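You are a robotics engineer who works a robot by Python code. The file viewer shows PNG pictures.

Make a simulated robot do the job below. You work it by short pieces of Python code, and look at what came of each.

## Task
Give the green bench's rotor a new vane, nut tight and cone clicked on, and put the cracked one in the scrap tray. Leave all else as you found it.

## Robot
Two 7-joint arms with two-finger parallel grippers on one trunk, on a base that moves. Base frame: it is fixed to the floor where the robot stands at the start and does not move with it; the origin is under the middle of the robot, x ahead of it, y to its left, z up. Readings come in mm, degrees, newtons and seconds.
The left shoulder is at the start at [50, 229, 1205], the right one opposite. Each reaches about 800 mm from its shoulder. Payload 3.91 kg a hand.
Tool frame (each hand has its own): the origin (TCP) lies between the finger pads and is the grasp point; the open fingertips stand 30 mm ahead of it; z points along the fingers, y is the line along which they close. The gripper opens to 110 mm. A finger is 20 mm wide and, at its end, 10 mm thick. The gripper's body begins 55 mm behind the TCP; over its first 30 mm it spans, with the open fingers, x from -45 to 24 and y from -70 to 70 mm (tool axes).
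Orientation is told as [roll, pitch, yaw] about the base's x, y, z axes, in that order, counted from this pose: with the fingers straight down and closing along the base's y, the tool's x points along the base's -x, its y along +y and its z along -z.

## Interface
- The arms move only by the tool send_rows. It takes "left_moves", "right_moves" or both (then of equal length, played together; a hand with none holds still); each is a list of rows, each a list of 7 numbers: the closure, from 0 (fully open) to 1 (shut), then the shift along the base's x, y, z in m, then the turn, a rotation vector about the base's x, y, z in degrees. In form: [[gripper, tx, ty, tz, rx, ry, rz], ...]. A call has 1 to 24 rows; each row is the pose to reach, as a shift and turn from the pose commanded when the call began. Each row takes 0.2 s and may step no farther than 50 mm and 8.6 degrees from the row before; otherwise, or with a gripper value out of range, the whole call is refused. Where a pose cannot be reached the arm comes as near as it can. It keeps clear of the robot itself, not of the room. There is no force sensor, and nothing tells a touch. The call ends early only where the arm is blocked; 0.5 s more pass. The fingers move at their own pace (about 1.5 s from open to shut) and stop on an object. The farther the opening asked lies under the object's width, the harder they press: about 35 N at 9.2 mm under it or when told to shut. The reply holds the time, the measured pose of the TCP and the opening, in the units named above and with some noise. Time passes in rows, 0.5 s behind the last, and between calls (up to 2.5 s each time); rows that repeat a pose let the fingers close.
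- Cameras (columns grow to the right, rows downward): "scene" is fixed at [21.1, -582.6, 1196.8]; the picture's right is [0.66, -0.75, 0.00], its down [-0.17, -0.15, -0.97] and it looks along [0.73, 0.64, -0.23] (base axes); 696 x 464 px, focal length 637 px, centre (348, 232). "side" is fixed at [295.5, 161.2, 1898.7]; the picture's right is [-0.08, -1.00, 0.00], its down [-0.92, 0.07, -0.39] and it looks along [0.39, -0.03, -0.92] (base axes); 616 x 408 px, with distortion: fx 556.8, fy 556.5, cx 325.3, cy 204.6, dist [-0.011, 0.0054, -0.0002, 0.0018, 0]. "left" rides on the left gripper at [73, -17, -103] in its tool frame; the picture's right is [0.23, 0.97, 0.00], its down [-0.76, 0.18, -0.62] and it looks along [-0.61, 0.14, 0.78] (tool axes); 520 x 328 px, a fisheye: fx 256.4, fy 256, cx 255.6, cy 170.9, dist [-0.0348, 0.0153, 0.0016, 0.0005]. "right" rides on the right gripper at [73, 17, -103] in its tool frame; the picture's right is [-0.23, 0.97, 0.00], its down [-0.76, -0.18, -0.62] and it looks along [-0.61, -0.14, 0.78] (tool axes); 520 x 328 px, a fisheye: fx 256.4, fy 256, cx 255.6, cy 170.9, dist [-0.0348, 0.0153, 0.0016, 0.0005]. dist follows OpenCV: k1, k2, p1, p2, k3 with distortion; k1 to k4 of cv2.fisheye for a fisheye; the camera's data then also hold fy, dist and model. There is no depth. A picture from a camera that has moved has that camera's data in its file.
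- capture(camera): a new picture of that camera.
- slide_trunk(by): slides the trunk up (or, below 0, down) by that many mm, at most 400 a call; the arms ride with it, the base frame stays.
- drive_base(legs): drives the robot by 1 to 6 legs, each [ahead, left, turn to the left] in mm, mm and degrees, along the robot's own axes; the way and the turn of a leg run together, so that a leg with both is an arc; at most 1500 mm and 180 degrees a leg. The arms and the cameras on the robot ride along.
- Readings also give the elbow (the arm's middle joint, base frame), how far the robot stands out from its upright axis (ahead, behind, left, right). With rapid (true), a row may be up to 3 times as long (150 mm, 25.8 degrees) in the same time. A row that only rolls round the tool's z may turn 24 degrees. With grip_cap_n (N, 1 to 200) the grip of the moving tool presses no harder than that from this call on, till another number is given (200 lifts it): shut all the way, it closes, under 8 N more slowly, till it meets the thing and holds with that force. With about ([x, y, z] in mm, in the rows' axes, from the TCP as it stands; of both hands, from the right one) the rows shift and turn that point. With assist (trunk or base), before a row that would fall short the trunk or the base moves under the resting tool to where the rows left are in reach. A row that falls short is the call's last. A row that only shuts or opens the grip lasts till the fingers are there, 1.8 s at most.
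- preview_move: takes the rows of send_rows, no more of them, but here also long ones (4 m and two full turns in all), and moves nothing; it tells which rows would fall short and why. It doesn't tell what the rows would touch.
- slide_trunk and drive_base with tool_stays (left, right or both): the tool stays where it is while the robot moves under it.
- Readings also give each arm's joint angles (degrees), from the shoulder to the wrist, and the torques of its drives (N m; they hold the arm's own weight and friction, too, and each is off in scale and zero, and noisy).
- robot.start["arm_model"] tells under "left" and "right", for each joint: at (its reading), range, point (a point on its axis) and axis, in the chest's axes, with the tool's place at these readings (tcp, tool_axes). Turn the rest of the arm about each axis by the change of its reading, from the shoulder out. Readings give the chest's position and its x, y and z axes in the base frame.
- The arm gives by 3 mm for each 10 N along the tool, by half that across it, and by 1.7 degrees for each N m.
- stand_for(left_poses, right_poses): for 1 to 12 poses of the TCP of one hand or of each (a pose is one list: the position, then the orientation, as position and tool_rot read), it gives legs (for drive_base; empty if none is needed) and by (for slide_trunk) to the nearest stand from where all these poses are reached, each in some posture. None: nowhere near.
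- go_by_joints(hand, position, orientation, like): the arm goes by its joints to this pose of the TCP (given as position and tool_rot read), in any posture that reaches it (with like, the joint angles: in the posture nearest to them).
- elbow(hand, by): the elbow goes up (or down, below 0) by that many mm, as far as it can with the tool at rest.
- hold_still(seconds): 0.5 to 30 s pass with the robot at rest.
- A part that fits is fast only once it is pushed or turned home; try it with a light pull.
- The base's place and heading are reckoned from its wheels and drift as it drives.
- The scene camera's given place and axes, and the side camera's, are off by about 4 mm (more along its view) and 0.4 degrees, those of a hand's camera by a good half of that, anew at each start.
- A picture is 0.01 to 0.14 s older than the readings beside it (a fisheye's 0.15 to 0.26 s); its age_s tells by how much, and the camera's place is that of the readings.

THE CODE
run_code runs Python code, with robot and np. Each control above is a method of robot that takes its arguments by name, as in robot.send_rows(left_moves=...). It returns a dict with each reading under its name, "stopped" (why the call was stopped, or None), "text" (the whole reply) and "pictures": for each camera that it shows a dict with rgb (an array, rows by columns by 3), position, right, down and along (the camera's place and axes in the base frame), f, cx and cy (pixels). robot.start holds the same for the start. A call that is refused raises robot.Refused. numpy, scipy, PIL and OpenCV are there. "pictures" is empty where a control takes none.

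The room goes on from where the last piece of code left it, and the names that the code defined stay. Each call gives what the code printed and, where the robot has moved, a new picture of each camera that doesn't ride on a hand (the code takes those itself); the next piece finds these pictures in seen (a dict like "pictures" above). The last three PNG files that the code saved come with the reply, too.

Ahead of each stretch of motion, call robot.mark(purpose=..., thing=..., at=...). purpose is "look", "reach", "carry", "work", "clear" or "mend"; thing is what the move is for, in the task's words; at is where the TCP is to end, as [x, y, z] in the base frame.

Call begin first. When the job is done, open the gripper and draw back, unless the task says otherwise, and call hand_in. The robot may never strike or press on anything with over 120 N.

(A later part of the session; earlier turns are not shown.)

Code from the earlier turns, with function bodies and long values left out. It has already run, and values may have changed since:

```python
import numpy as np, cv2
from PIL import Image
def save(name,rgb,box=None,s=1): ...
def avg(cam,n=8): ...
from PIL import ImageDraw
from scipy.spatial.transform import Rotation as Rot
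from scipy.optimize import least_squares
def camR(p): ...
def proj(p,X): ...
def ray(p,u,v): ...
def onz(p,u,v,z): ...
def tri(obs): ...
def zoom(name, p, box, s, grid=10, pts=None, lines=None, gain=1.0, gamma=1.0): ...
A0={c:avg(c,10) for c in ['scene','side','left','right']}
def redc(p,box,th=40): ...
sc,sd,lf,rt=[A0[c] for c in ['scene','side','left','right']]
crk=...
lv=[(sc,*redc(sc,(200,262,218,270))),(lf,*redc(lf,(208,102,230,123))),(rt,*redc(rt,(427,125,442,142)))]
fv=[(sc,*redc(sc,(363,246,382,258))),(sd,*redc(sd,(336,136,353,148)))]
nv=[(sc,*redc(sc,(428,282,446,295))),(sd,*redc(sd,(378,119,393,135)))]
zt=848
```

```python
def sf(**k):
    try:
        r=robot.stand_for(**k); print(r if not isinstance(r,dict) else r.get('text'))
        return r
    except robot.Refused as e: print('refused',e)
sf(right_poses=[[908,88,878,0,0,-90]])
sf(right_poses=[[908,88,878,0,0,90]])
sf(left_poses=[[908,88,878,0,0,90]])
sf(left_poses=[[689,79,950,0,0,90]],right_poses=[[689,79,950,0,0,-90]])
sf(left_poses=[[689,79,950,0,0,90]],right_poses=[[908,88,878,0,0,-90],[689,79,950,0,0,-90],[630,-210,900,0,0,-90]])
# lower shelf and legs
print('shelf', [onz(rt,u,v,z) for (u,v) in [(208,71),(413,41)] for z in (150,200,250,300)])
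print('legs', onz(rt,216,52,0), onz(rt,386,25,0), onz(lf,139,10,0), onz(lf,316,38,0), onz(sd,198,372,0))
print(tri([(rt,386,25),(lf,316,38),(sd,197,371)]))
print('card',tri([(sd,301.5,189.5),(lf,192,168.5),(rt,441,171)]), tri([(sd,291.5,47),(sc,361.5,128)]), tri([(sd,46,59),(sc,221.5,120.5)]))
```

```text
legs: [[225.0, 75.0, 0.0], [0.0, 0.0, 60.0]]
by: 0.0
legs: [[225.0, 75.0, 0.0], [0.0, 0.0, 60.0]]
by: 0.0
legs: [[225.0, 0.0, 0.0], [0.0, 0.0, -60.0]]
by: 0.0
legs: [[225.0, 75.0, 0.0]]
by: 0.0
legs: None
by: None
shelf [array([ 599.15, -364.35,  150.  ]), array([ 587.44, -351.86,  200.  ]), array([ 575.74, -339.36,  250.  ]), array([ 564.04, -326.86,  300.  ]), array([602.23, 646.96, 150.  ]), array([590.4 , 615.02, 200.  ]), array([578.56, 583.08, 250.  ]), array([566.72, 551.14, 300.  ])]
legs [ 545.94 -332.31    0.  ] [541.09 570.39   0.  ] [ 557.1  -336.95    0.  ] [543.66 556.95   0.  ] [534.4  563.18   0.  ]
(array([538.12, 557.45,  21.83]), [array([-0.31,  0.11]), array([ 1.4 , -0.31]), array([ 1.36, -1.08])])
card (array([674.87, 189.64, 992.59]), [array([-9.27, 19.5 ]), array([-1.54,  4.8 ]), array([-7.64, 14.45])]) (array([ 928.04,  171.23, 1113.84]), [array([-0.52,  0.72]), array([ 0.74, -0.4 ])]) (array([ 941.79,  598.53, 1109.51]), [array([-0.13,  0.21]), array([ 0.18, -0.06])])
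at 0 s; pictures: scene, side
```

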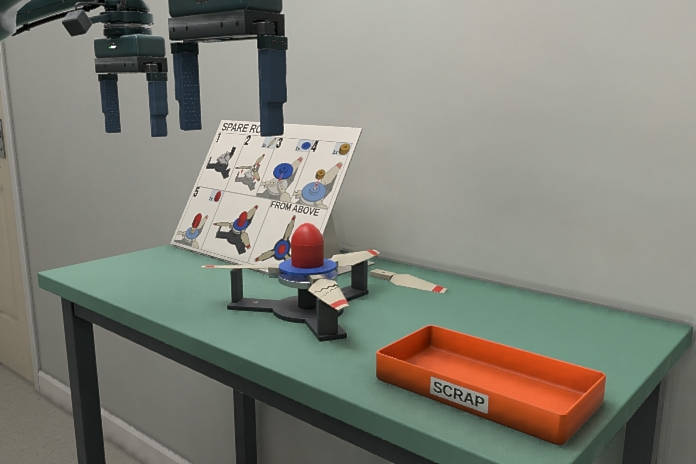

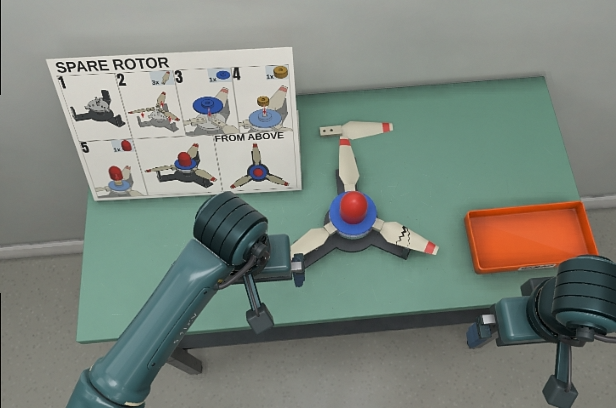

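```python
for i in range(4):
    r=robot.capture(camera='left'); p=r['pictures']['left']; print(list(r.keys()),p['position'],p['right'],p['along'])
AM=robot.start['arm_model']
def fk(h,q):
    m=AM[h]; R=np.eye(3); t=np.zeros(3); pts=[]
    for i in range(7):
        a=np.array(m['axis'][i]); a=a/np.linalg.norm(a); p=np.array(m['point'][i])
        pts.append(R@p+t)
        Ri=Rot.from_rotvec(a*np.radians(q[i]-m['at'][i])).as_matrix()
        t=R@(p-Ri@p)+t; R=R@Ri
    return R@np.array(m['tcp'])+t, R@np.array(m['tool_axes']).T, np.array(pts)
R0=np.diag([-1.,1,-1])
def Rrpy(r,p,y): return Rot.from_euler('xyz',[r,p,y],degrees=True).as_matrix()@R0
def Rz(a): return Rot.from_euler('z',a,degrees=True).as_matrix()
def ik(h,X,R,stand,q0=None,cz=1204):
    bx,by,hd=stand; Xc=Rz(-hd)@(np.array(X)-[bx,by,cz]); Rc=Rz(-hd)@R
    m=AM[h]; q0=np.array(m['at'] if q0 is None else q0); lo,hi=np.array(m['range']).T
    def res(q):
        x,r,_=fk(h,q); return np.r_[x-Xc,200*Rot.from_matrix(r@Rc.T).as_rotvec(),0.003*(q-q0)[:6]]
    s=least_squares(res,np.clip(q0,lo+.1,hi-.1),bounds=(lo,hi))
    x,r,pts=fk(h,s.x)
    return s.x,np.linalg.norm(s.fun[:6]),(Rz(hd)@pts[3]+[bx,by,cz])
for st,cz in [((225,20,-20),1204),((225,20,-20),1150),((235,25,-20),1150)]:
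    print(st,cz)
    for h,X,y in [('left',[908,88,880],90),('left',[908,88,980],90),('left',[662,33,940],60),('left',[689,79,965],30),('left',[630,-200,920],90),('left',[690,330,890],30),('right',[689,79,965],-90),('right',[689,79,1040],-90)]:
        q,e,el=ik(h,X,Rrpy(0,0,y),st,cz=cz); print(h,X,y,q.round(),round(e,2),el.round())
# wrist size
W=np.array([510.6,245.1,1350.8])
circ=lambda c,r:[proj(sd,c+r*np.array([np.cos(t),np.sin(t),0]))[0] for t in np.linspace(0,6.3,60)]
zoom('a.png',sd,(160,170,330,340),6,grid=0,lines=[circ(W,r) for r in (30,50,70)],pts=proj(sd,[W,[509.3,246.1,1162],lf['position']]))
print(onz(sd,301.5,189.5,850),onz(sd,95,200,850))
```

```text
['stopped', 'text', 'taken', 'pictures'] [ 437.1  228.2 1266.1] [-0.23  0.97  0.  ] [ 0.61  0.14 -0.78]
['stopped', 'text', 'taken', 'pictures'] [ 437.1  228.2 1266.1] [-0.23  0.97  0.  ] [ 0.61  0.14 -0.78]
['stopped', 'text', 'taken', 'pictures'] [ 437.1  228.2 1266.1] [-0.23  0.97  0.  ] [ 0.61  0.14 -0.78]
['stopped', 'text', 'taken', 'pictures'] [ 437.1  228.2 1266.1] [-0.23  0.97  0.  ] [ 0.61  0.14 -0.78]
(225, 20, -20) 1204
left [908, 88, 880] 90 [ 77.  26. -91.  39. -93.  77. -56.] 0.0 [ 654.  233. 1139.]
left [908, 88, 980] 90 [ 86.  30. -89.  48. -92.  87. -52.] 0.0 [ 658.  255. 1186.]
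left [662, 33, 940] 60 [  81.   45.  -93.  113. -100.   84.  -31.] 0.0 [ 637.  331. 1166.]
left [689, 79, 965] 30 [ 84.  53. -92. 113. -96.  85. -69.] 0.0 [ 620.  371. 1181.]
left [630, -200, 920] 90 [ 80.   1. -94.  74. -98.  83.   4.] 0.0 [ 632.   98. 1149.]
left [690, 330, 890] 30 [  81.   90. -105.  111.  -99.   68. -107.] 0.0 [ 473.  503. 1196.]
right [689, 79, 965] -90 [ 82. -23. -90.  54. -98.  86. -33.] 11.96 [ 500. -175. 1167.]
right [689, 79, 1040] -90 [ 94. -23. -90.  54. -86.  89. -33.] 11.47 [ 501. -176. 1224.]
(225, 20, -20) 1150
left [908, 88, 880] 90 [ 82.  29. -90.  45. -92.  82. -54.] 0.0 [ 657.  248. 1111.]
left [908, 88, 980] 90 [ 91.  31. -88.  48. -91.  92. -52.] 0.0 [ 659.  256. 1157.]
left [662, 33, 940] 60 [ 86.  45. -89. 115. -93.  89. -31.] 0.0 [ 639.  333. 1135.]
left [689, 79, 965] 30 [ 89.  53. -88. 114. -90.  91. -69.] 0.0 [ 620.  372. 1148.]
left [630, -200, 920] 90 [ 85.   1. -91.  76. -94.  88.   5.] 0.0 [ 637.  100. 1124.]
left [690, 330, 890] 30 [  87.   93. -100.  114.  -95.   78. -108.] 0.0 [ 458.  509. 1146.]
right [689, 79, 965] -90 [ 91. -23. -90.  55. -89.  88. -32.] 11.29 [ 502. -176. 1154.]
right [689, 79, 1040] -90 [102. -23. -90.  53. -78.  90. -34.] 13.12 [ 496. -174. 1210.]
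(235, 25, -20) 1150
left [908, 88, 880] 90 [ 82.  31. -90.  50. -93.  82. -50.] 0.0 [ 666.  262. 1111.]
left [908, 88, 980] 90 [ 91.  32. -88.  53. -91.  93. -49.] 0.0 [ 668.  268. 1157.]
left [662, 33, 940] 60 [ 86.  44. -89. 116. -93.  89. -28.] 0.0 [ 650.  333. 1135.]
left [689, 79, 965] 30 [ 89.  53. -88. 116. -90.  91. -67.] 0.0 [ 632.  374. 1147.]
left [630, -200, 920] 90 [ 85.   0. -91.  77. -94.  88.   7.] 0.0 [ 644.  100. 1124.]
left [690, 330, 890] 30 [  87.   94. -100.  117.  -96.   78. -107.] 0.0 [ 463.  516. 1147.]
right [689, 79, 965] -90 [ 91. -23. -90.  56. -89.  89. -31.] 4.11 [ 512. -171. 1154.]
right [689, 79, 1040] -90 [103. -23. -90.  54. -78.  92. -33.] 5.88 [ 506. -169. 1211.]
[776.72 172.55 850.  ] [786.66 598.53 850.  ]
at 0 s; pictures: a.png
```

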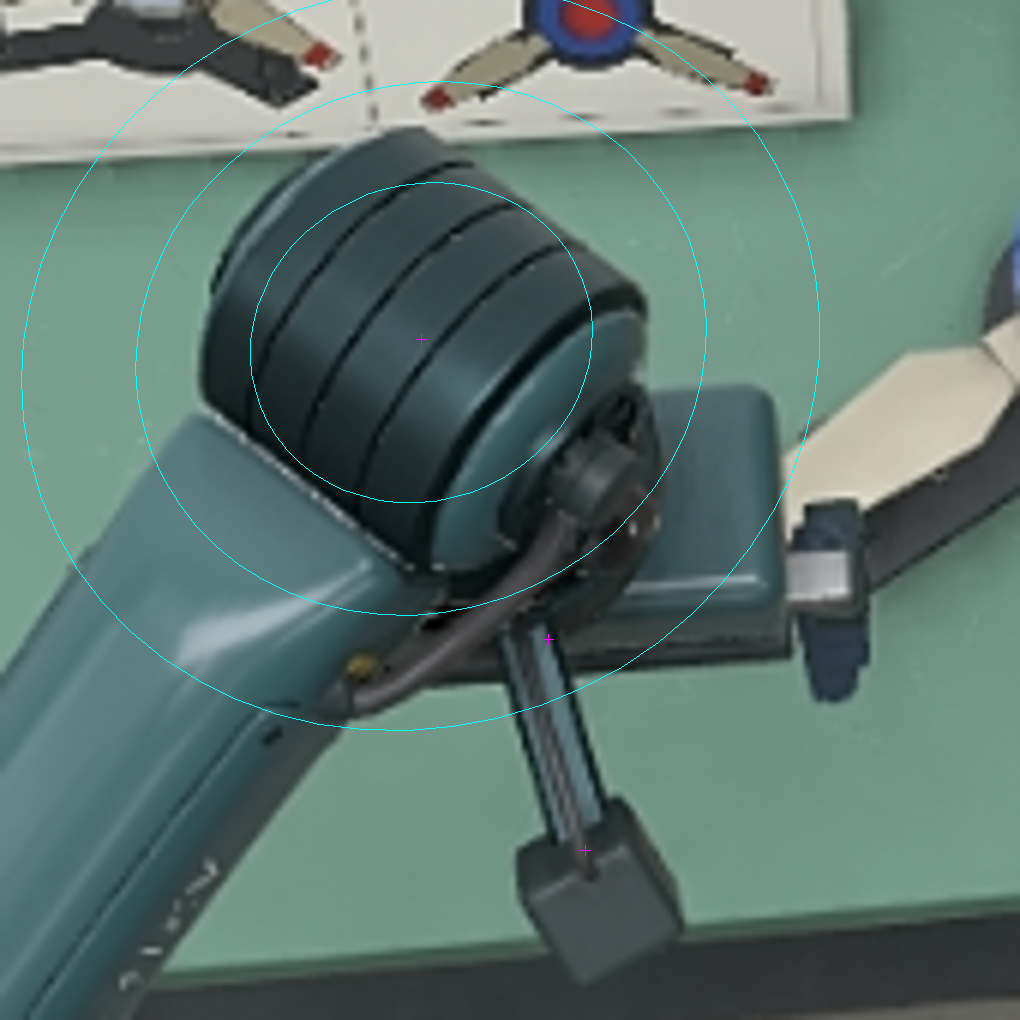

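```python
for st,cz in [((225,70,-20),1150),((225,90,-15),1150),((225,60,-15),1150),((225,40,-12),1150),((225,70,-17),1204),((235,60,-14),1204),((215,70,-20),1150)]:
    print(st,cz)
    for h,X,y in [('left',[908,88,880],90),('left',[662,33,940],60),('left',[630,-200,920],90),('left',[690,330,890],30),('right',[689,79,965],-90)]:
        q,e,el=ik(h,X,Rrpy(0,0,y),st,cz=cz); print('  ',h,X,y,q.round(),round(e,2),el.round())
for x in (700,760,790,810,830):
    sf(left_poses=[[x,300,1000,0,0,90]],right_poses=[[x,-160,1000,0,0,-90]])
```

```text
(225, 70, -20) 1150
   left [908, 88, 880] 90 [ 82.  20. -90.  37. -92.  83. -53.] 0.0 [ 658.  250. 1110.]
   left [662, 33, 940] 60 [ 86.  36. -89. 108. -93.  90. -28.] 0.0 [ 653.  334. 1134.]
   left [630, -200, 920] 90 [ 86.  -9. -92.  61. -93.  87.   0.] 0.0 [ 610.  100. 1126.]
   left [690, 330, 890] 30 [ 85.  87. -99. 117. -96.  78. -99.] 0.0 [ 490.  545. 1144.]
   right [689, 79, 965] -90 [ 103.  -19. -108.   59.  -68.   78.  -36.] 0.0 [ 498. -147. 1208.]
(225, 90, -15) 1150
   left [908, 88, 880] 90 [ 82.  -1. -87.   8. -94.  82. -66.] 4.72 [ 622.  193. 1110.]
   left [662, 33, 940] 60 [ 87.  25. -89. 100. -93.  90. -30.] 0.0 [ 641.  333. 1133.]
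   left [630, -200, 920] 90 [ 86. -23. -92.  43. -92.  87.  -9.] 0.0 [ 565.   93. 1128.]
   left [690, 330, 890] 30 [ 83.  75. -96. 114. -97.  80. -96.] 0.0 [ 502.  558. 1137.]
   right [689, 79, 965] -90 [ 104.   -8. -108.   69.  -70.   77.  -32.] 0.0 [ 517. -160. 1216.]
(225, 60, -15) 1150
   left [908, 88, 880] 90 [ 82.   7. -90.  19. -91.  83. -63.] 0.0 [ 634.  206. 1109.]
   left [662, 33, 940] 60 [ 86.  31. -89. 104. -93.  90. -31.] 0.0 [ 636.  333. 1133.]
   left [630, -200, 920] 90 [ 86. -15. -92.  57. -93.  87.  -4.] 0.0 [ 591.   98. 1127.]
   left [690, 330, 890] 30 [  84.   80.  -97.  113.  -96.   79. -101.] 0.0 [ 483.  540. 1140.]
   right [689, 79, 965] -90 [ 103.  -13. -108.   64.  -69.   78.  -32.] 0.0 [ 518. -162. 1212.]
(225, 40, -12) 1150
   left [908, 88, 880] 90 [ 82.  -0. -87.   8. -94.  82. -70.] 2.38 [ 618.  170. 1109.]
   left [662, 33, 940] 60 [ 86.  30. -89. 104. -93.  90. -34.] 0.0 [ 622.  331. 1133.]
   left [630, -200, 920] 90 [ 86. -15. -92.  59. -93.  87.  -4.] 0.0 [ 589.   97. 1127.]
   left [690, 330, 890] 30 [  84.   77.  -96.  110.  -96.   79. -104.] 0.0 [ 470.  526. 1138.]
   right [689, 79, 965] -90 [ 103.  -13. -108.   64.  -69.   78.  -29.] 0.0 [ 529. -169. 1213.]
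(225, 70, -17) 1204
   left [908, 88, 880] 90 [ 77.   3. -88.   8. -93.  77. -68.] 1.09 [ 628.  180. 1136.]
   left [662, 33, 940] 60 [ 81.  31. -93. 103. -99.  85. -30.] 0.0 [ 642.  331. 1161.]
   left [630, -200, 920] 90 [ 80. -15. -95.  53. -96.  82.  -4.] 0.0 [ 588.   95. 1151.]
   left [690, 330, 890] 30 [  78.   79. -101.  112. -101.   70.  -98.] 0.0 [ 501.  539. 1184.]
   right [689, 79, 965] -90 [  97.  -15. -111.   62.  -72.   73.  -33.] 0.0 [ 515. -153. 1235.]
(235, 60, -14) 1204
   left [908, 88, 880] 90 [ 77.   0. -89.   8. -93.  77. -68.] 0.72 [ 628.  178. 1136.]
   left [662, 33, 940] 60 [ 81.  29. -93. 104. -99.  85. -30.] 0.0 [ 640.  331. 1160.]
   left [630, -200, 920] 90 [ 80. -17. -95.  54. -97.  83.  -4.] 0.0 [ 590.   95. 1151.]
   left [690, 330, 890] 30 [  78.   77. -100.  111. -101.   71.  -99.] 0.0 [ 497.  537. 1182.]
   right [689, 79, 965] -90 [  98.  -12. -111.   68.  -73.   73.  -28.] 0.0 [ 537. -166. 1240.]
(215, 70, -20) 1150
   left [908, 88, 880] 90 [ 82.  16. -90.  29. -92.  82. -58.] 0.0 [ 646.  230. 1110.]
   left [662, 33, 940] 60 [ 86.  36. -89. 106. -93.  89. -30.] 0.0 [ 644.  333. 1134.]
   left [630, -200, 920] 90 [ 86.  -9. -92.  58. -93.  87.  -2.] 0.0 [ 600.   99. 1127.]
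   left [690, 330, 890] 30 [  85.   86.  -98.  115.  -96.   78. -100.] 0.0 [ 486.  542. 1143.]
   right [689, 79, 965] -90 [ 102.  -20. -108.   55.  -68.   79.  -39.] 0.0 [ 489. -140. 1204.]
legs: [[225.0, 0.0, 0.0]]
by: 0.0
legs: [[225.0, 75.0, 0.0]]
by: 0.0
legs: [[225.0, 75.0, 0.0]]
by: 0.0
legs: [[225.0, 75.0, 0.0]]
by: 0.0
legs: [[225.0, 75.0, 0.0]]
by: 0.0
at 0 s; pictures: scene, side
```

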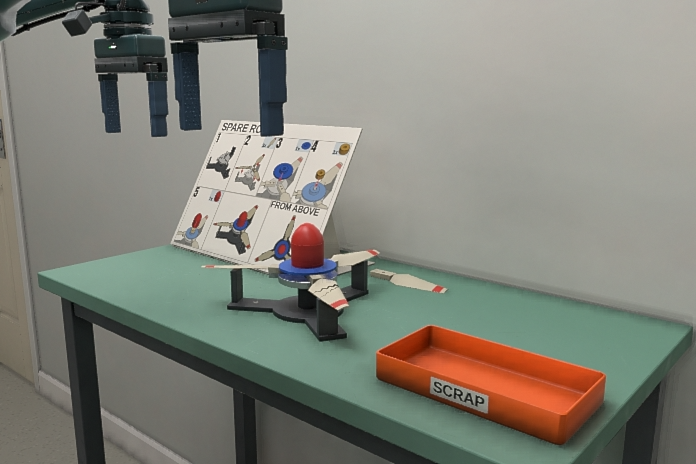

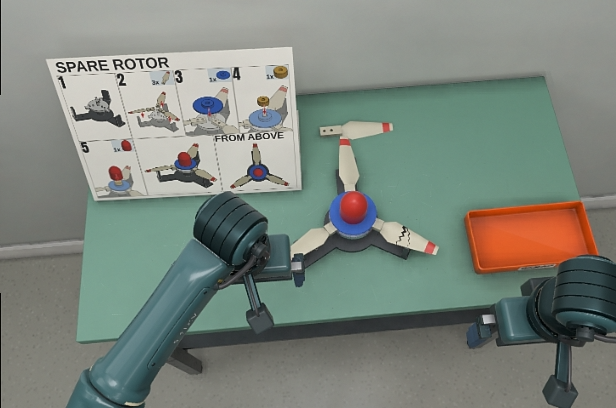

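```python
st=(200,-60,-30)
for h,X,y in [('left',[908,88,880],90),('left',[662,33,940],60),('left',[630,-200,920],90),('left',[780,-30,890],0),('left',[830,-120,890],0),('left',[689,79,965],0)]:
    q,e,el=ik(h,X,Rrpy(0,0,y),st,cz=1204); print('  ',h,X,y,q.round(),round(e,2),el.round())
robot.mark(purpose='reach',thing='cone',at=[764,-102,1162])
r=robot.drive_base(legs=[[213,-5,-30]])
print(r['text'])
def avgp(cam,n=6): return avg(cam,n)
L1=avg('left'); save('l.png',L1['rgb'],None,2.5)
print({k:v for k,v in L1.items() if k!='rgb'})
```

```text
left [908, 88, 880] 90 [ 75.  52. -90.  52. -90.  75. -60.] 0.0 [ 647.  214. 1150.]
   left [662, 33, 940] 60 [  83.   75.  -97.  124. -100.   79.  -40.] 0.0 [ 590.  319. 1189.]
   left [630, -200, 920] 90 [  79.   30.  -94.   99. -101.   83.   10.] 0.0 [ 663.   96. 1152.]
   left [780, -30, 890] 0 [  77.   54.  -94.   89.  -98.   75. -114.] 0.0 [ 643.  226. 1158.]
   left [830, -120, 890] 0 [  78.   35.  -92.   63.  -95.   78. -121.] 0.0 [ 663.  121. 1146.]
   left [689, 79, 965] 0 [  86.   83.  -96.  121.  -95.   82. -112.] 0.0 [ 561.  348. 1198.]
time_s: 2.0
left_position: [766.7, -101.2, 1162.6]
left_tool_rot: [0.0, 0.1, -30.0]
left_opening: 110.0
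left_joint angles: [102.8, 42.4, -82.5, 83.1, -82.2, 107.1, -137.5]
left_joint torques: [11.98, -1.08, 7.11, -0.2, -0.18, -0.12, 0.11]
left_elbow: [660.7, 164.6, 1261.0]
right_position: [504.4, -344.4, 1186.7]
right_tool_rot: [-0.1, -0.1, -30.1]
right_opening: 110.1
right_joint angles: [124.5, 30.5, -101.0, 101.7, -59.8, 91.3, -111.2]
right_joint torques: [17.04, -0.85, 6.16, -3.13, -0.2, -0.1, 0.06]
right_elbow: [259.0, -519.2, 1357.8]
trunk travel left (down, up): [-425.0, 78.0]
robot x, y, heading: [205.0, -63.3, -30.0]
stands out: [557.0, 295.0, 490.0, 431.0]
chest position: [201.8, -58.2, 1204.9]
chest axes: [[0.8652, -0.5015, 0.0008], [0.5015, 0.8652, -0.0002], [-0.0006, 0.0005, 1.0]]
{'position': array([ 692.8,  -80.2, 1266.2]), 'right': array([0.29, 0.96, 0.  ]), 'down': array([ 0.75, -0.23,  0.62]), 'along': array([ 0.6 , -0.18, -0.78]), 'f': 256.4, 'cx': 255.6, 'cy': 170.9, 'fy': 256.0, 'dist': array([-0.03,  0.02,  0.  ,  0.  ]), 'model': 'fisheye', 'age_s': 0.188}
at 2 s; pictures: scene, side, l.png
```

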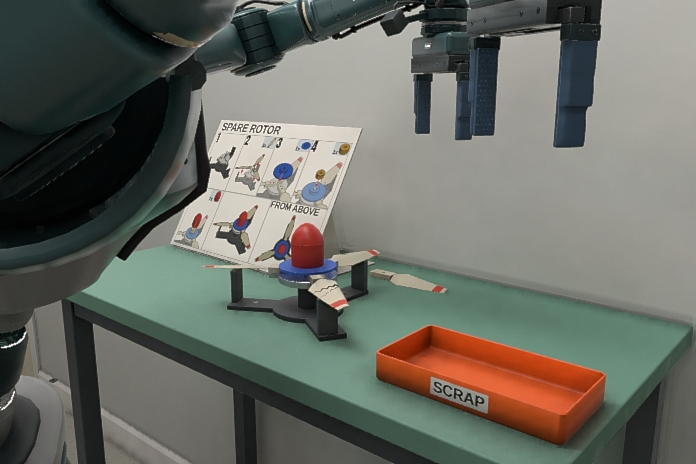

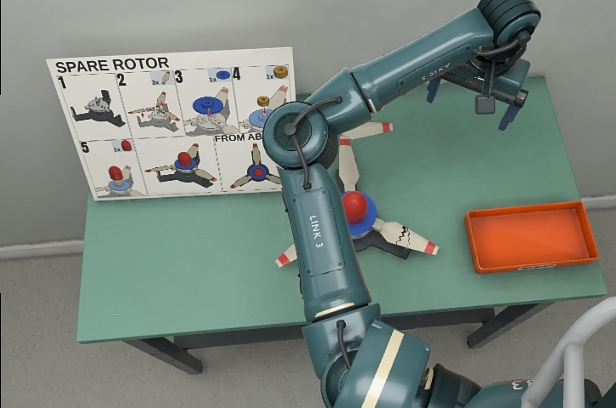

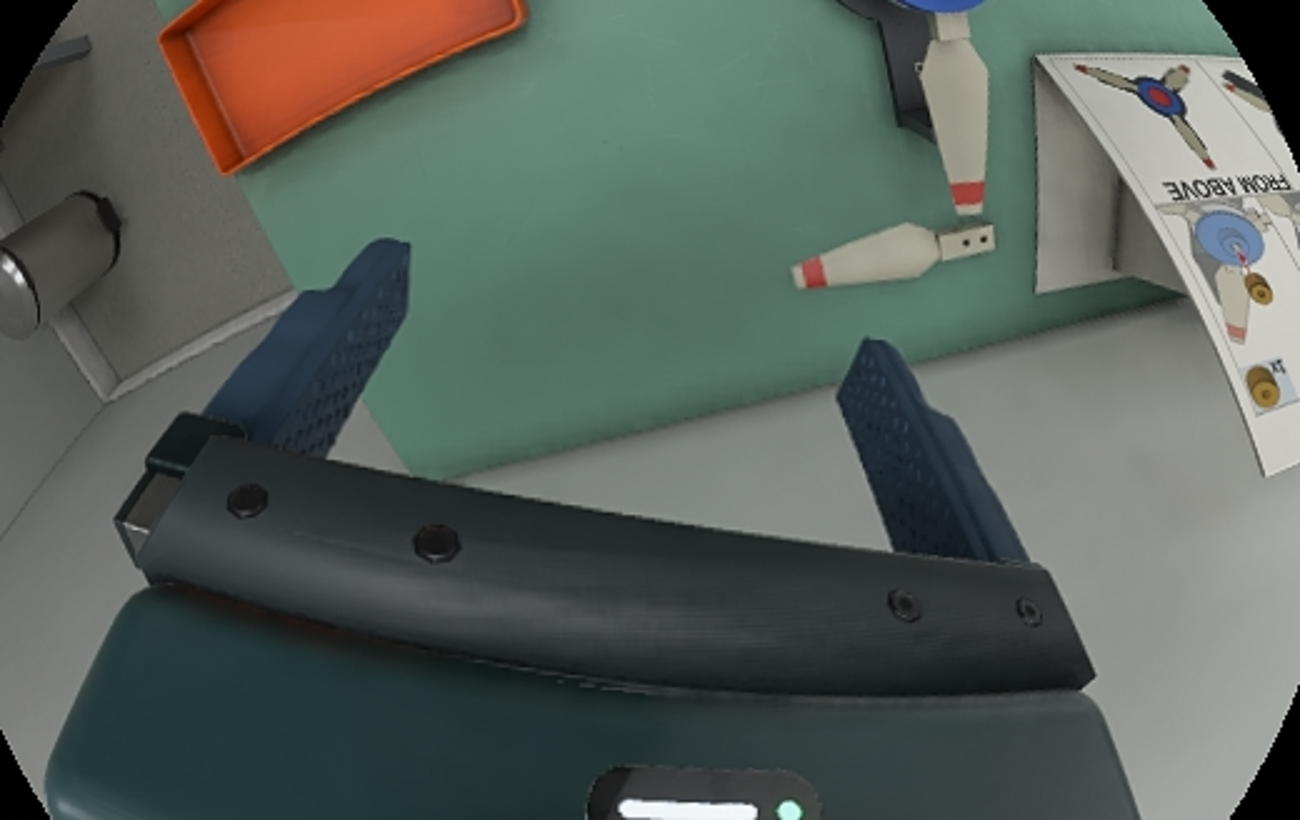

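```python
az=np.radians(13.13); el=np.radians(38.63)
m_al=np.array([-np.cos(az)*np.sin(el),np.sin(az)*np.sin(el),np.cos(el)]); m_r=np.array([np.sin(az),np.cos(az),0]); m_d=np.cross(m_al,m_r)
RM=np.array([m_r,m_d,m_al]); PM=np.array([73.04,-17.04,-103.3])
def tool_of(p):
    Rt=camR(p).T@RM   # columns: tool axes in base
    return p['position']-Rt@PM, Rt
def rpy_of(Rt): return Rot.from_matrix(Rt@R0).as_euler('xyz',degrees=True)
for p in (lf,L1):
    t,Rt=tool_of(p); print(t,rpy_of(Rt))
t,Rt=tool_of(L1)
CMD=dict(p=t.copy(),yaw=-30.0,tilt=np.zeros(2),g=0.0)
LOG=[]
def Rof(yaw,tilt): return Rot.from_rotvec(np.r_[np.radians(tilt),0]).as_matrix()@Rz(yaw)
def G(op): return float(np.clip(1-op/110.,0,1))
def rows_of(states):
    rows=[]; Rc=Rof(CMD['yaw'],CMD['tilt'])
    for s in states:
        rv=Rot.from_matrix(Rof(s[3],s[5:7])@Rc.T).as_rotvec(degrees=True)
        if abs(s[3]-CMD['yaw'])>179 and np.allclose(s[5:7],CMD['tilt']) and np.allclose(s[5:7],0): rv=np.array([0,0,s[3]-CMD['yaw']])
        rows.append([float(np.clip(s[4],0,1))]+[float(x) for x in (np.array(s[:3])-CMD['p'])/1000]+[float(x) for x in rv])
    return rows
def cur(): return np.r_[CMD['p'],CMD['yaw'],CMD['g'],CMD['tilt']]
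def send(states,**kw):
    out=None
    for i in range(0,len(states),24):
        part=states[i:i+24]
        out=robot.send_rows(left_moves=rows_of(part),**kw); s=part[-1]
        CMD.update(p=np.array(s[:3],float),yaw=float(s[3]),g=float(s[4]),tilt=np.array(s[5:7],float))
        LOG.append((cur(),out['left_position'],out['left_tool_rot'],out['left_opening'],out['left_joint angles'],out['left_joint torques']))
        if out['stopped']: print('STOPPED',out['stopped'],out['text']); raise RuntimeError('stopped')
    print('t',out['time_s'],'cmd',CMD['p'],round(CMD['yaw'],1),'read',out['left_position'],out['left_tool_rot'],'open',out['left_opening'],'\n  q',out['left_joint angles'],'tq',out['left_joint torques'],'chest z',out['chest position'][2])
    return out
def W(p=None,yaw=None,op=None,tilt=None,base=None):
    s=(cur() if base is None else base).copy()
    if p is not None: s[:3]=p
    if yaw is not None: s[3]=yaw
    if op is not None: s[4]=G(op)
    if tilt is not None: s[5:7]=tilt
    return s
def path(wps,v=40,w=8,rad=40,v0=None,v1=None,start=None):
    # rounded polyline through states, eased at both ends; v mm per row, w deg per row
    pts=[cur() if start is None else start]+list(wps); dense=[pts[0]]
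    for i in range(1,len(pts)-1):
        a,b,c=pts[i-1],pts[i],pts[i+1]
        la=max(np.linalg.norm(b[:3]-a[:3]),1e-6); lc=max(np.linalg.norm(c[:3]-b[:3]),1e-6)
        s=b+(a-b)*min(rad/la,.5); e=b+(c-b)*min(rad/lc,.5)
        dense+=[(1-u)**2*s+2*u*(1-u)*b+u*u*e for u in np.linspace(0,1,12)]
    dense.append(pts[-1]); D=[dense[0]]
    for a,b in zip(dense[:-1],dense[1:]):
        n=max(1,int(max(np.linalg.norm(b[:3]-a[:3]),abs(b[3]-a[3])*3)/0.5)); D+=[a+(b-a)*k/n for k in range(1,n+1)]
    D=np.array(D); d=np.diff(D,axis=0)
    ds=np.maximum(np.maximum(np.linalg.norm(d[:,:3],axis=1),np.sqrt(d[:,3]**2+d[:,5]**2+d[:,6]**2)*v/w),1e-9)
    S=np.r_[0,np.cumsum(ds)]; m=(S[1:]+S[:-1])/2
    v0=v/3 if v0 is None else v0; v1=v/4 if v1 is None else v1; acc=v/2.5
    sp=np.minimum(v,np.minimum(np.sqrt(v0**2+2*acc*m),np.sqrt(v1**2+2*acc*0.6*(S[-1]-m))))
    Tm=np.r_[0,np.cumsum(ds/sp)]; N=max(1,int(np.ceil(Tm[-1])))
    return [np.array([np.interp(Tm[-1]*k/N,Tm,D[:,j]) for j in range(7)]) for k in range(1,N+1)]
def preview(states):
    r=robot.preview_move(left_moves=rows_of(states[:24])); print(r['text'])
SHOTS={}
def shot(name,n=6):
    p=avg('left',n); SHOTS[name]=p; t,Rt=tool_of(p); p['cmd']=cur()
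    print('cam-TCP',t,rpy_of(Rt),'minus cmd',t-CMD['p']); return p
SHOTS['s0']=lf; SHOTS['s1']=L1
st=path([W([689,79.5,1050],0,80)])
print(len(st)); preview(st)
robot.mark(purpose='reach',thing='cone',at=[689,79.5,958])
send(st)
p=shot('cone_hover'); save('l.png',p['rgb'],None,2.5)
```

```text
[ 510.09  245.32 1162.78] [0.02 0.02 0.03]
[ 764.61 -101.95 1162.92] [  0.05  -0.01 -30.05]
8
every row is in reach
t 4.2 cmd [ 689.    79.5 1050. ] 0.0 read [689.9, 80.2, 1049.2] [0.2, 0.1, -0.1] open 80.3 
  q [96.0, 83.2, -89.1, 121.4, -85.8, 95.7, -111.6] tq [5.19, -1.81, 6.79, -0.75, -0.05, 0.11, 0.09] chest z 1202.5
cam-TCP [ 690.02   80.74 1048.99] [ 0.22  0.14 -0.07] minus cmd [ 1.02  1.24 -1.01]
at 4 s; pictures: scene, side, l.png
```

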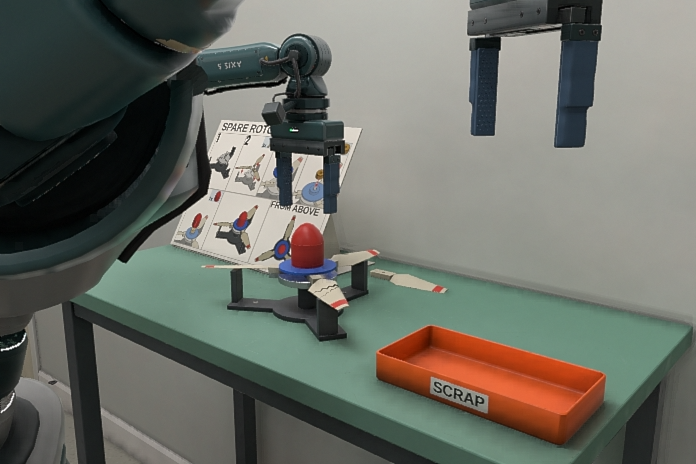

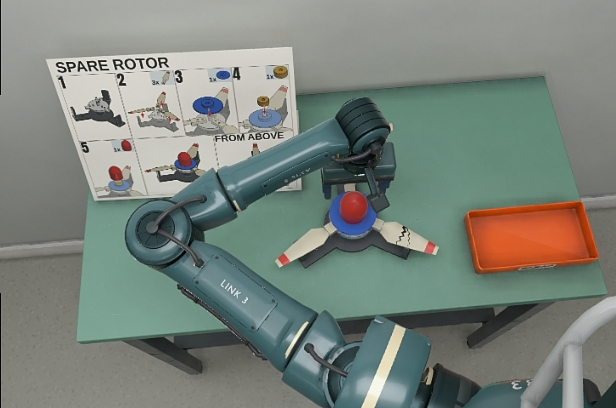

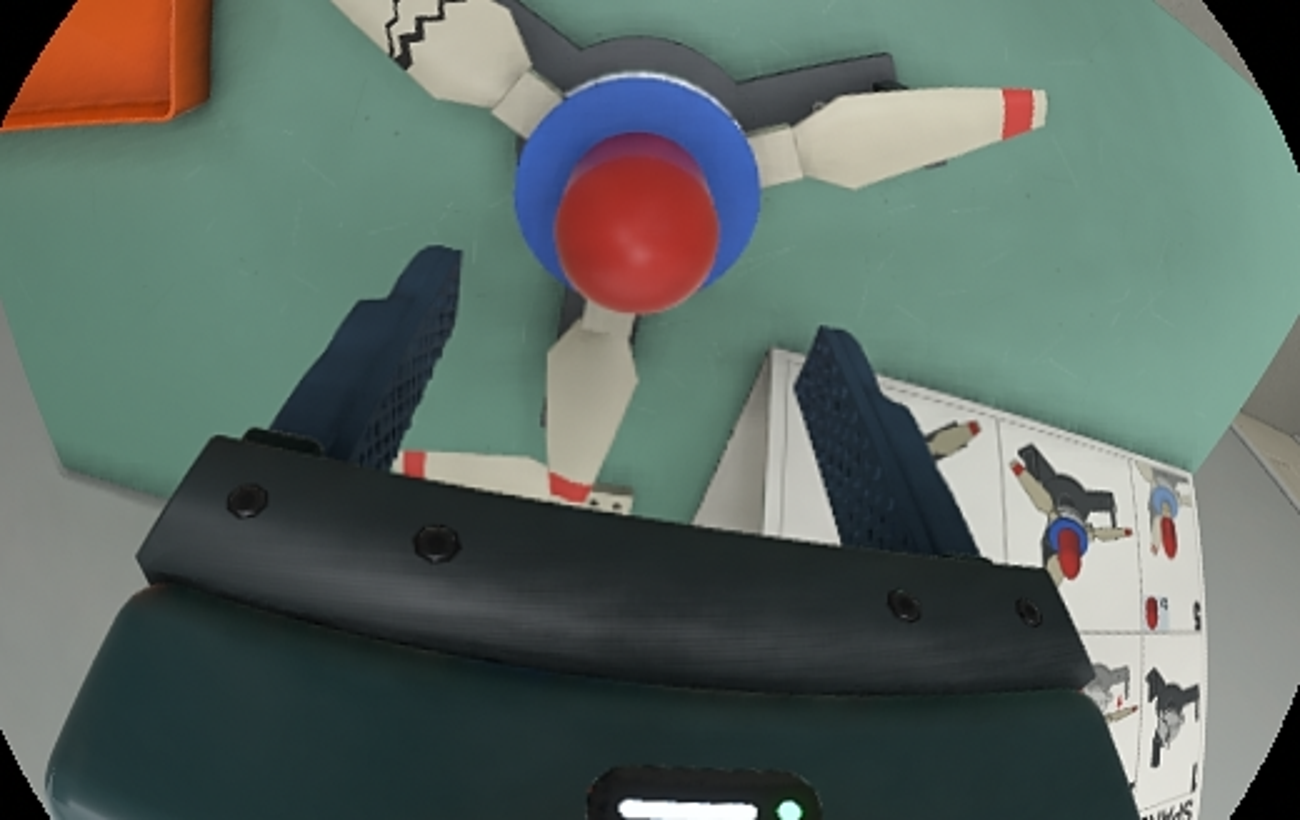

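```python
from scipy.ndimage import map_coordinates
def circle3(c,r,ts): return np.array([[c[0]+r*np.cos(t),c[1]+r*np.sin(t),c[2]] for t in ts])
def edgepts(p,score,c,r,angs,dr=4,sign=-1,minc=15):
    S=score(p['rgb'].astype(float)); out=[]
    for a in np.radians(angs):
        rs=np.linspace(r-dr,r+dr,81); X=np.array([[c[0]+q*np.cos(a),c[1]+q*np.sin(a),c[2]] for q in rs])
        uv=proj(p,X)
        if uv.min()<1 or uv[:,0].max()>S.shape[1]-2 or uv[:,1].max()>S.shape[0]-2: continue
        s=map_coordinates(S,[uv[:,1],uv[:,0]],order=3,mode='nearest'); g=sign*np.gradient(s)
        if sign*(s[-8:].mean()-s[:8].mean())<minc: continue
        k=np.argmax(g); lo=k; hi=k
        while lo>0 and g[lo-1]>0.3*g[k]: lo-=1
        while hi<len(g)-1 and g[hi+1]>0.3*g[k]: hi+=1
        w=g[lo:hi+1]-0.3*g[k]; out.append((w@uv[lo:hi+1])/w.sum())
    return np.array(out)
def fitc(p,uv,z):
    X=np.array([onz(p,u,v,z) for u,v in uv])[:,:2]
    s=least_squares(lambda a:np.hypot(*(X-a[:2]).T)-a[2],np.r_[X.mean(0),np.ptp(X,axis=0).max()/2],loss='soft_l1',f_scale=.3)
    return s.x,s.fun.std()
blue=lambda a:a[...,2]-(a[...,0]+a[...,1])/2
p=SHOTS['cone_hover']
uv=edgepts(p,blue,[689,79.5,922],44.5,np.r_[45:316:4],dr=7)
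print(fitc(p,uv,922),fitc(p,uv,920))
t,Rt=tool_of(p)
def tp(p,X): 
    t,Rt=tool_of(p); return proj(p,[t+Rt@np.array(x,float) for x in X])
o=80.3/2
zoom('a.png',p,(140,10,370,200),6,pts=np.r_[uv,tp(p,[[x,s*y,z] for x in(-10,10) for s in(-1,1) for y,z in((o,30),(o+10,30),(o,0))])])
zoom('b.png',p,(130,85,200,190),9,pts=tp(p,[[x,-y,z] for x in(-10,10) for y,z in((o,30),(o+10,30),(o,0))]),gain=2.2)
zoom('c.png',p,(305,120,385,225),9,pts=tp(p,[[x,y,z] for x in(-10,10) for y,z in((o,30),(o+10,30),(o,0))]),gain=2.2)
```

```text
(array([689.34,  80.03,  46.22]), np.float64(0.131005480471232)) (array([689.97,  80.17,  46.62]), np.float64(0.13214424868170954))
at 4 s; pictures: a.png, b.png, c.png
```

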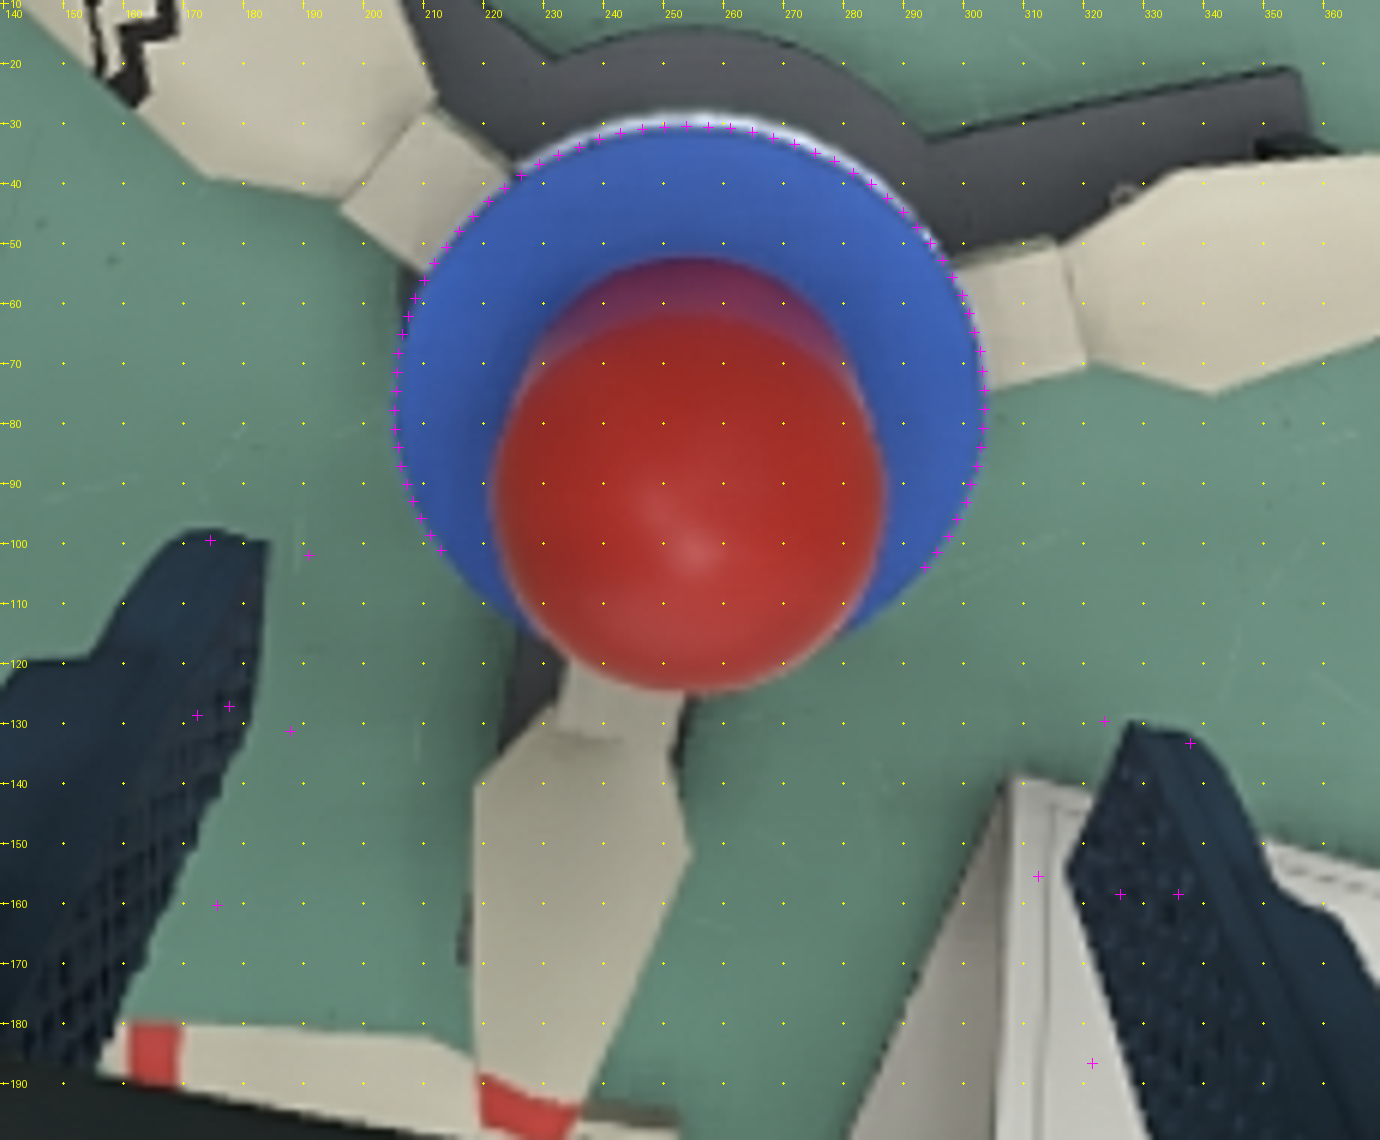

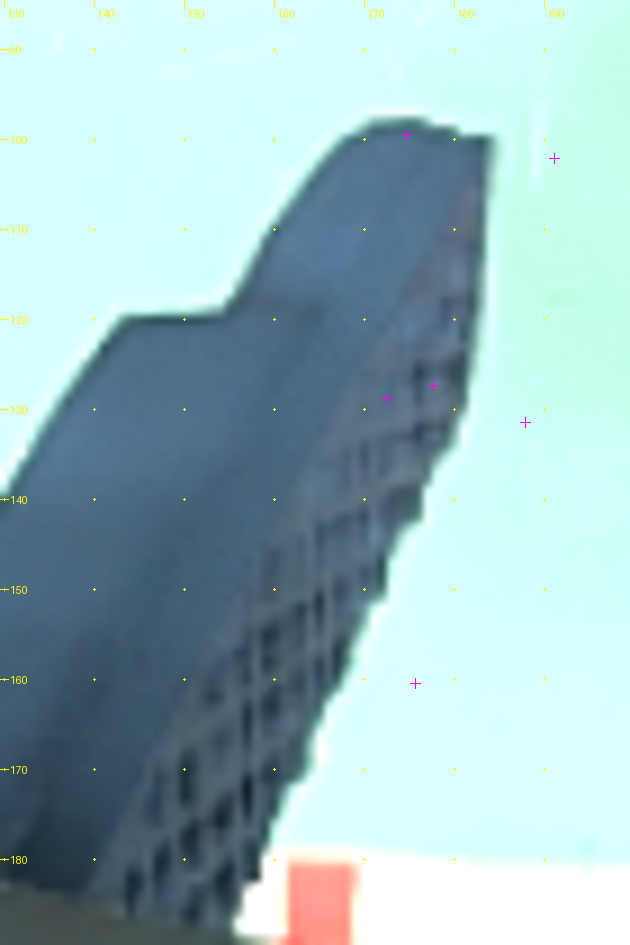

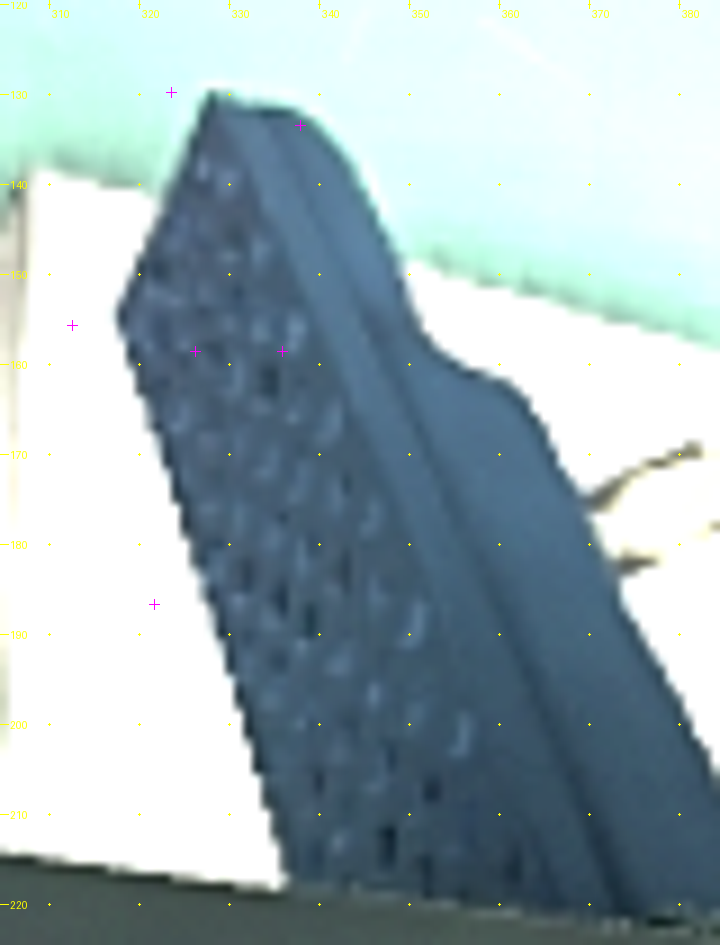

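```python
def intool(p,u,v,z):
    d=RM.T@(camR(p)@ray(p,u,v)); return PM+d*(z-PM[2])/d[2]
for uv in [(184.3,99.6),(181.3,130),(328,129.6),(317.3,155)]: print(uv,intool(p,*uv,30))
p2=avg('left',4); print(p2['age_s'],p2['position']-p['position'],np.abs(p2['rgb'].astype(int)-p['rgb']).mean())
o=55
zoom('a.png',L1,(120,85,200,190),8,pts=tp(L1,[[x,-y,z] for x in(-10,10) for y,z in((o,30),(o+10,30),(o,0))]),gain=1.6)
zoom('b.png',L1,(315,120,395,225),8,pts=tp(L1,[[x,y,z] for x in(-10,10) for y,z in((o,30),(o+10,30),(o,0))]),gain=1.6)
S1=avg('scene',6); o=40.15; t,Rt=tool_of(p)
zoom('c.png',S1,(255,120,365,290),7,pts=proj(S1,[t+Rt@np.array([x,s*y,30]) for x in(-10,10) for s in(-1,1) for y in (o,o+10)]))
```

```text
(184.3, 99.6) [ 10.9  -44.37  30.  ]
(181.3, 130) [ -9.77 -44.43  30.  ]
(328, 129.6) [10.83 42.87 30.  ]
(317.3, 155) [-8.75 43.1  30.  ]
0.16 [0. 0. 0.] 4.0565294715447155
at 4 s; pictures: a.png, b.png, c.png
```

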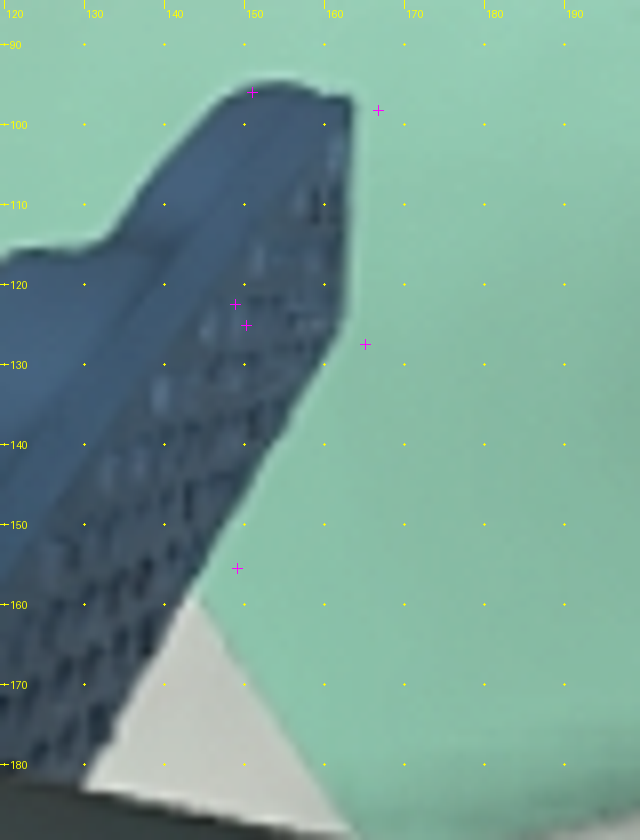

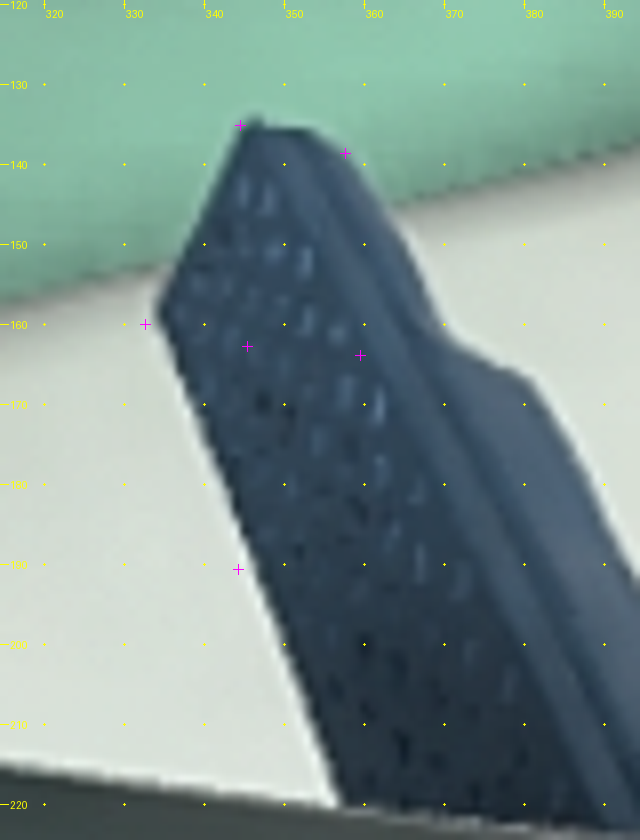

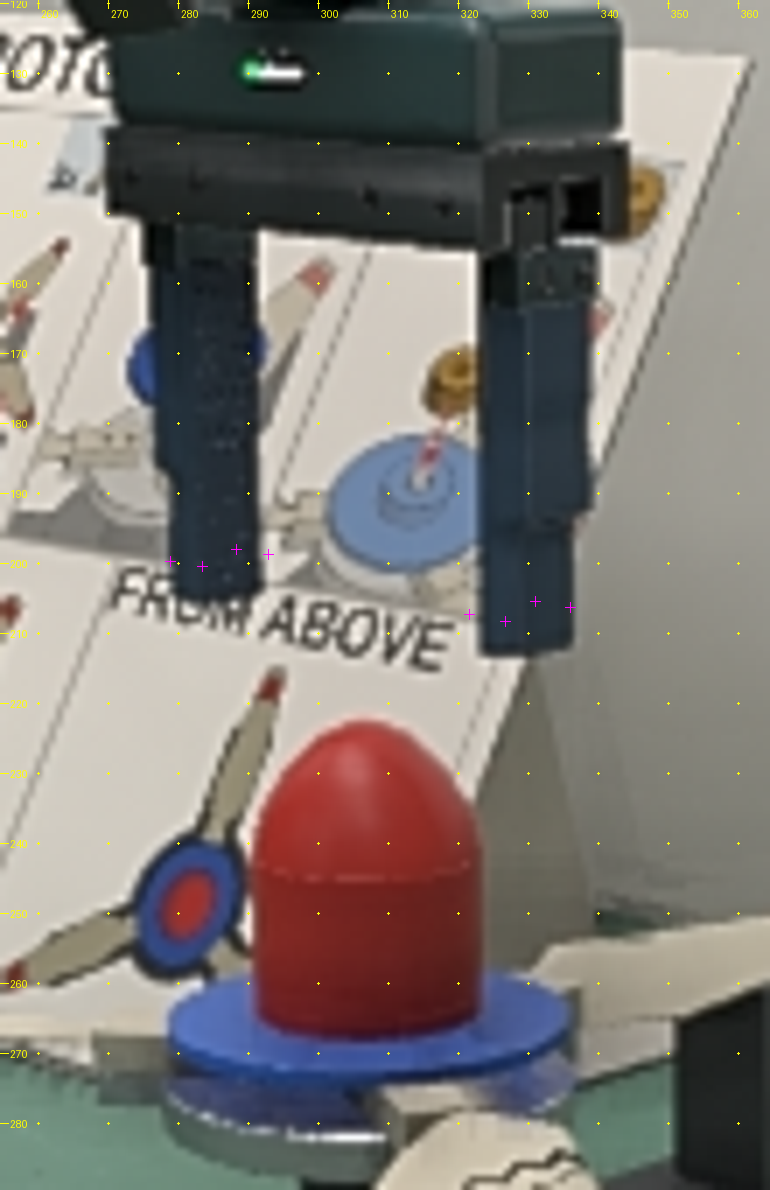

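```python
fr=[robot.capture(camera='left')['pictures']['left'] for i in range(6)]
print([f['age_s'] for f in fr],[round(f['rgb'].mean(),1) for f in fr],p['rgb'].mean(),p['age_s'])
d=np.abs(p2['rgb'].astype(int)-p['rgb']).astype(np.uint8); save('a.png',np.clip(d.astype(int)*6,0,255).astype(np.uint8),None,2)
zoom('b.png',L1,(305,0,425,125),9)
zoom('c.png',p2,(120,120,440,215),4)
```

```text
[0.16, 0.16, 0.16, 0.16, 0.16, 0.16] [np.float64(85.7), np.float64(101.9), np.float64(99.6), np.float64(93.6), np.float64(102.3), np.float64(97.7)] 99.07795106316448 0.16
at 4 s; pictures: a.png, b.png, c.png
```

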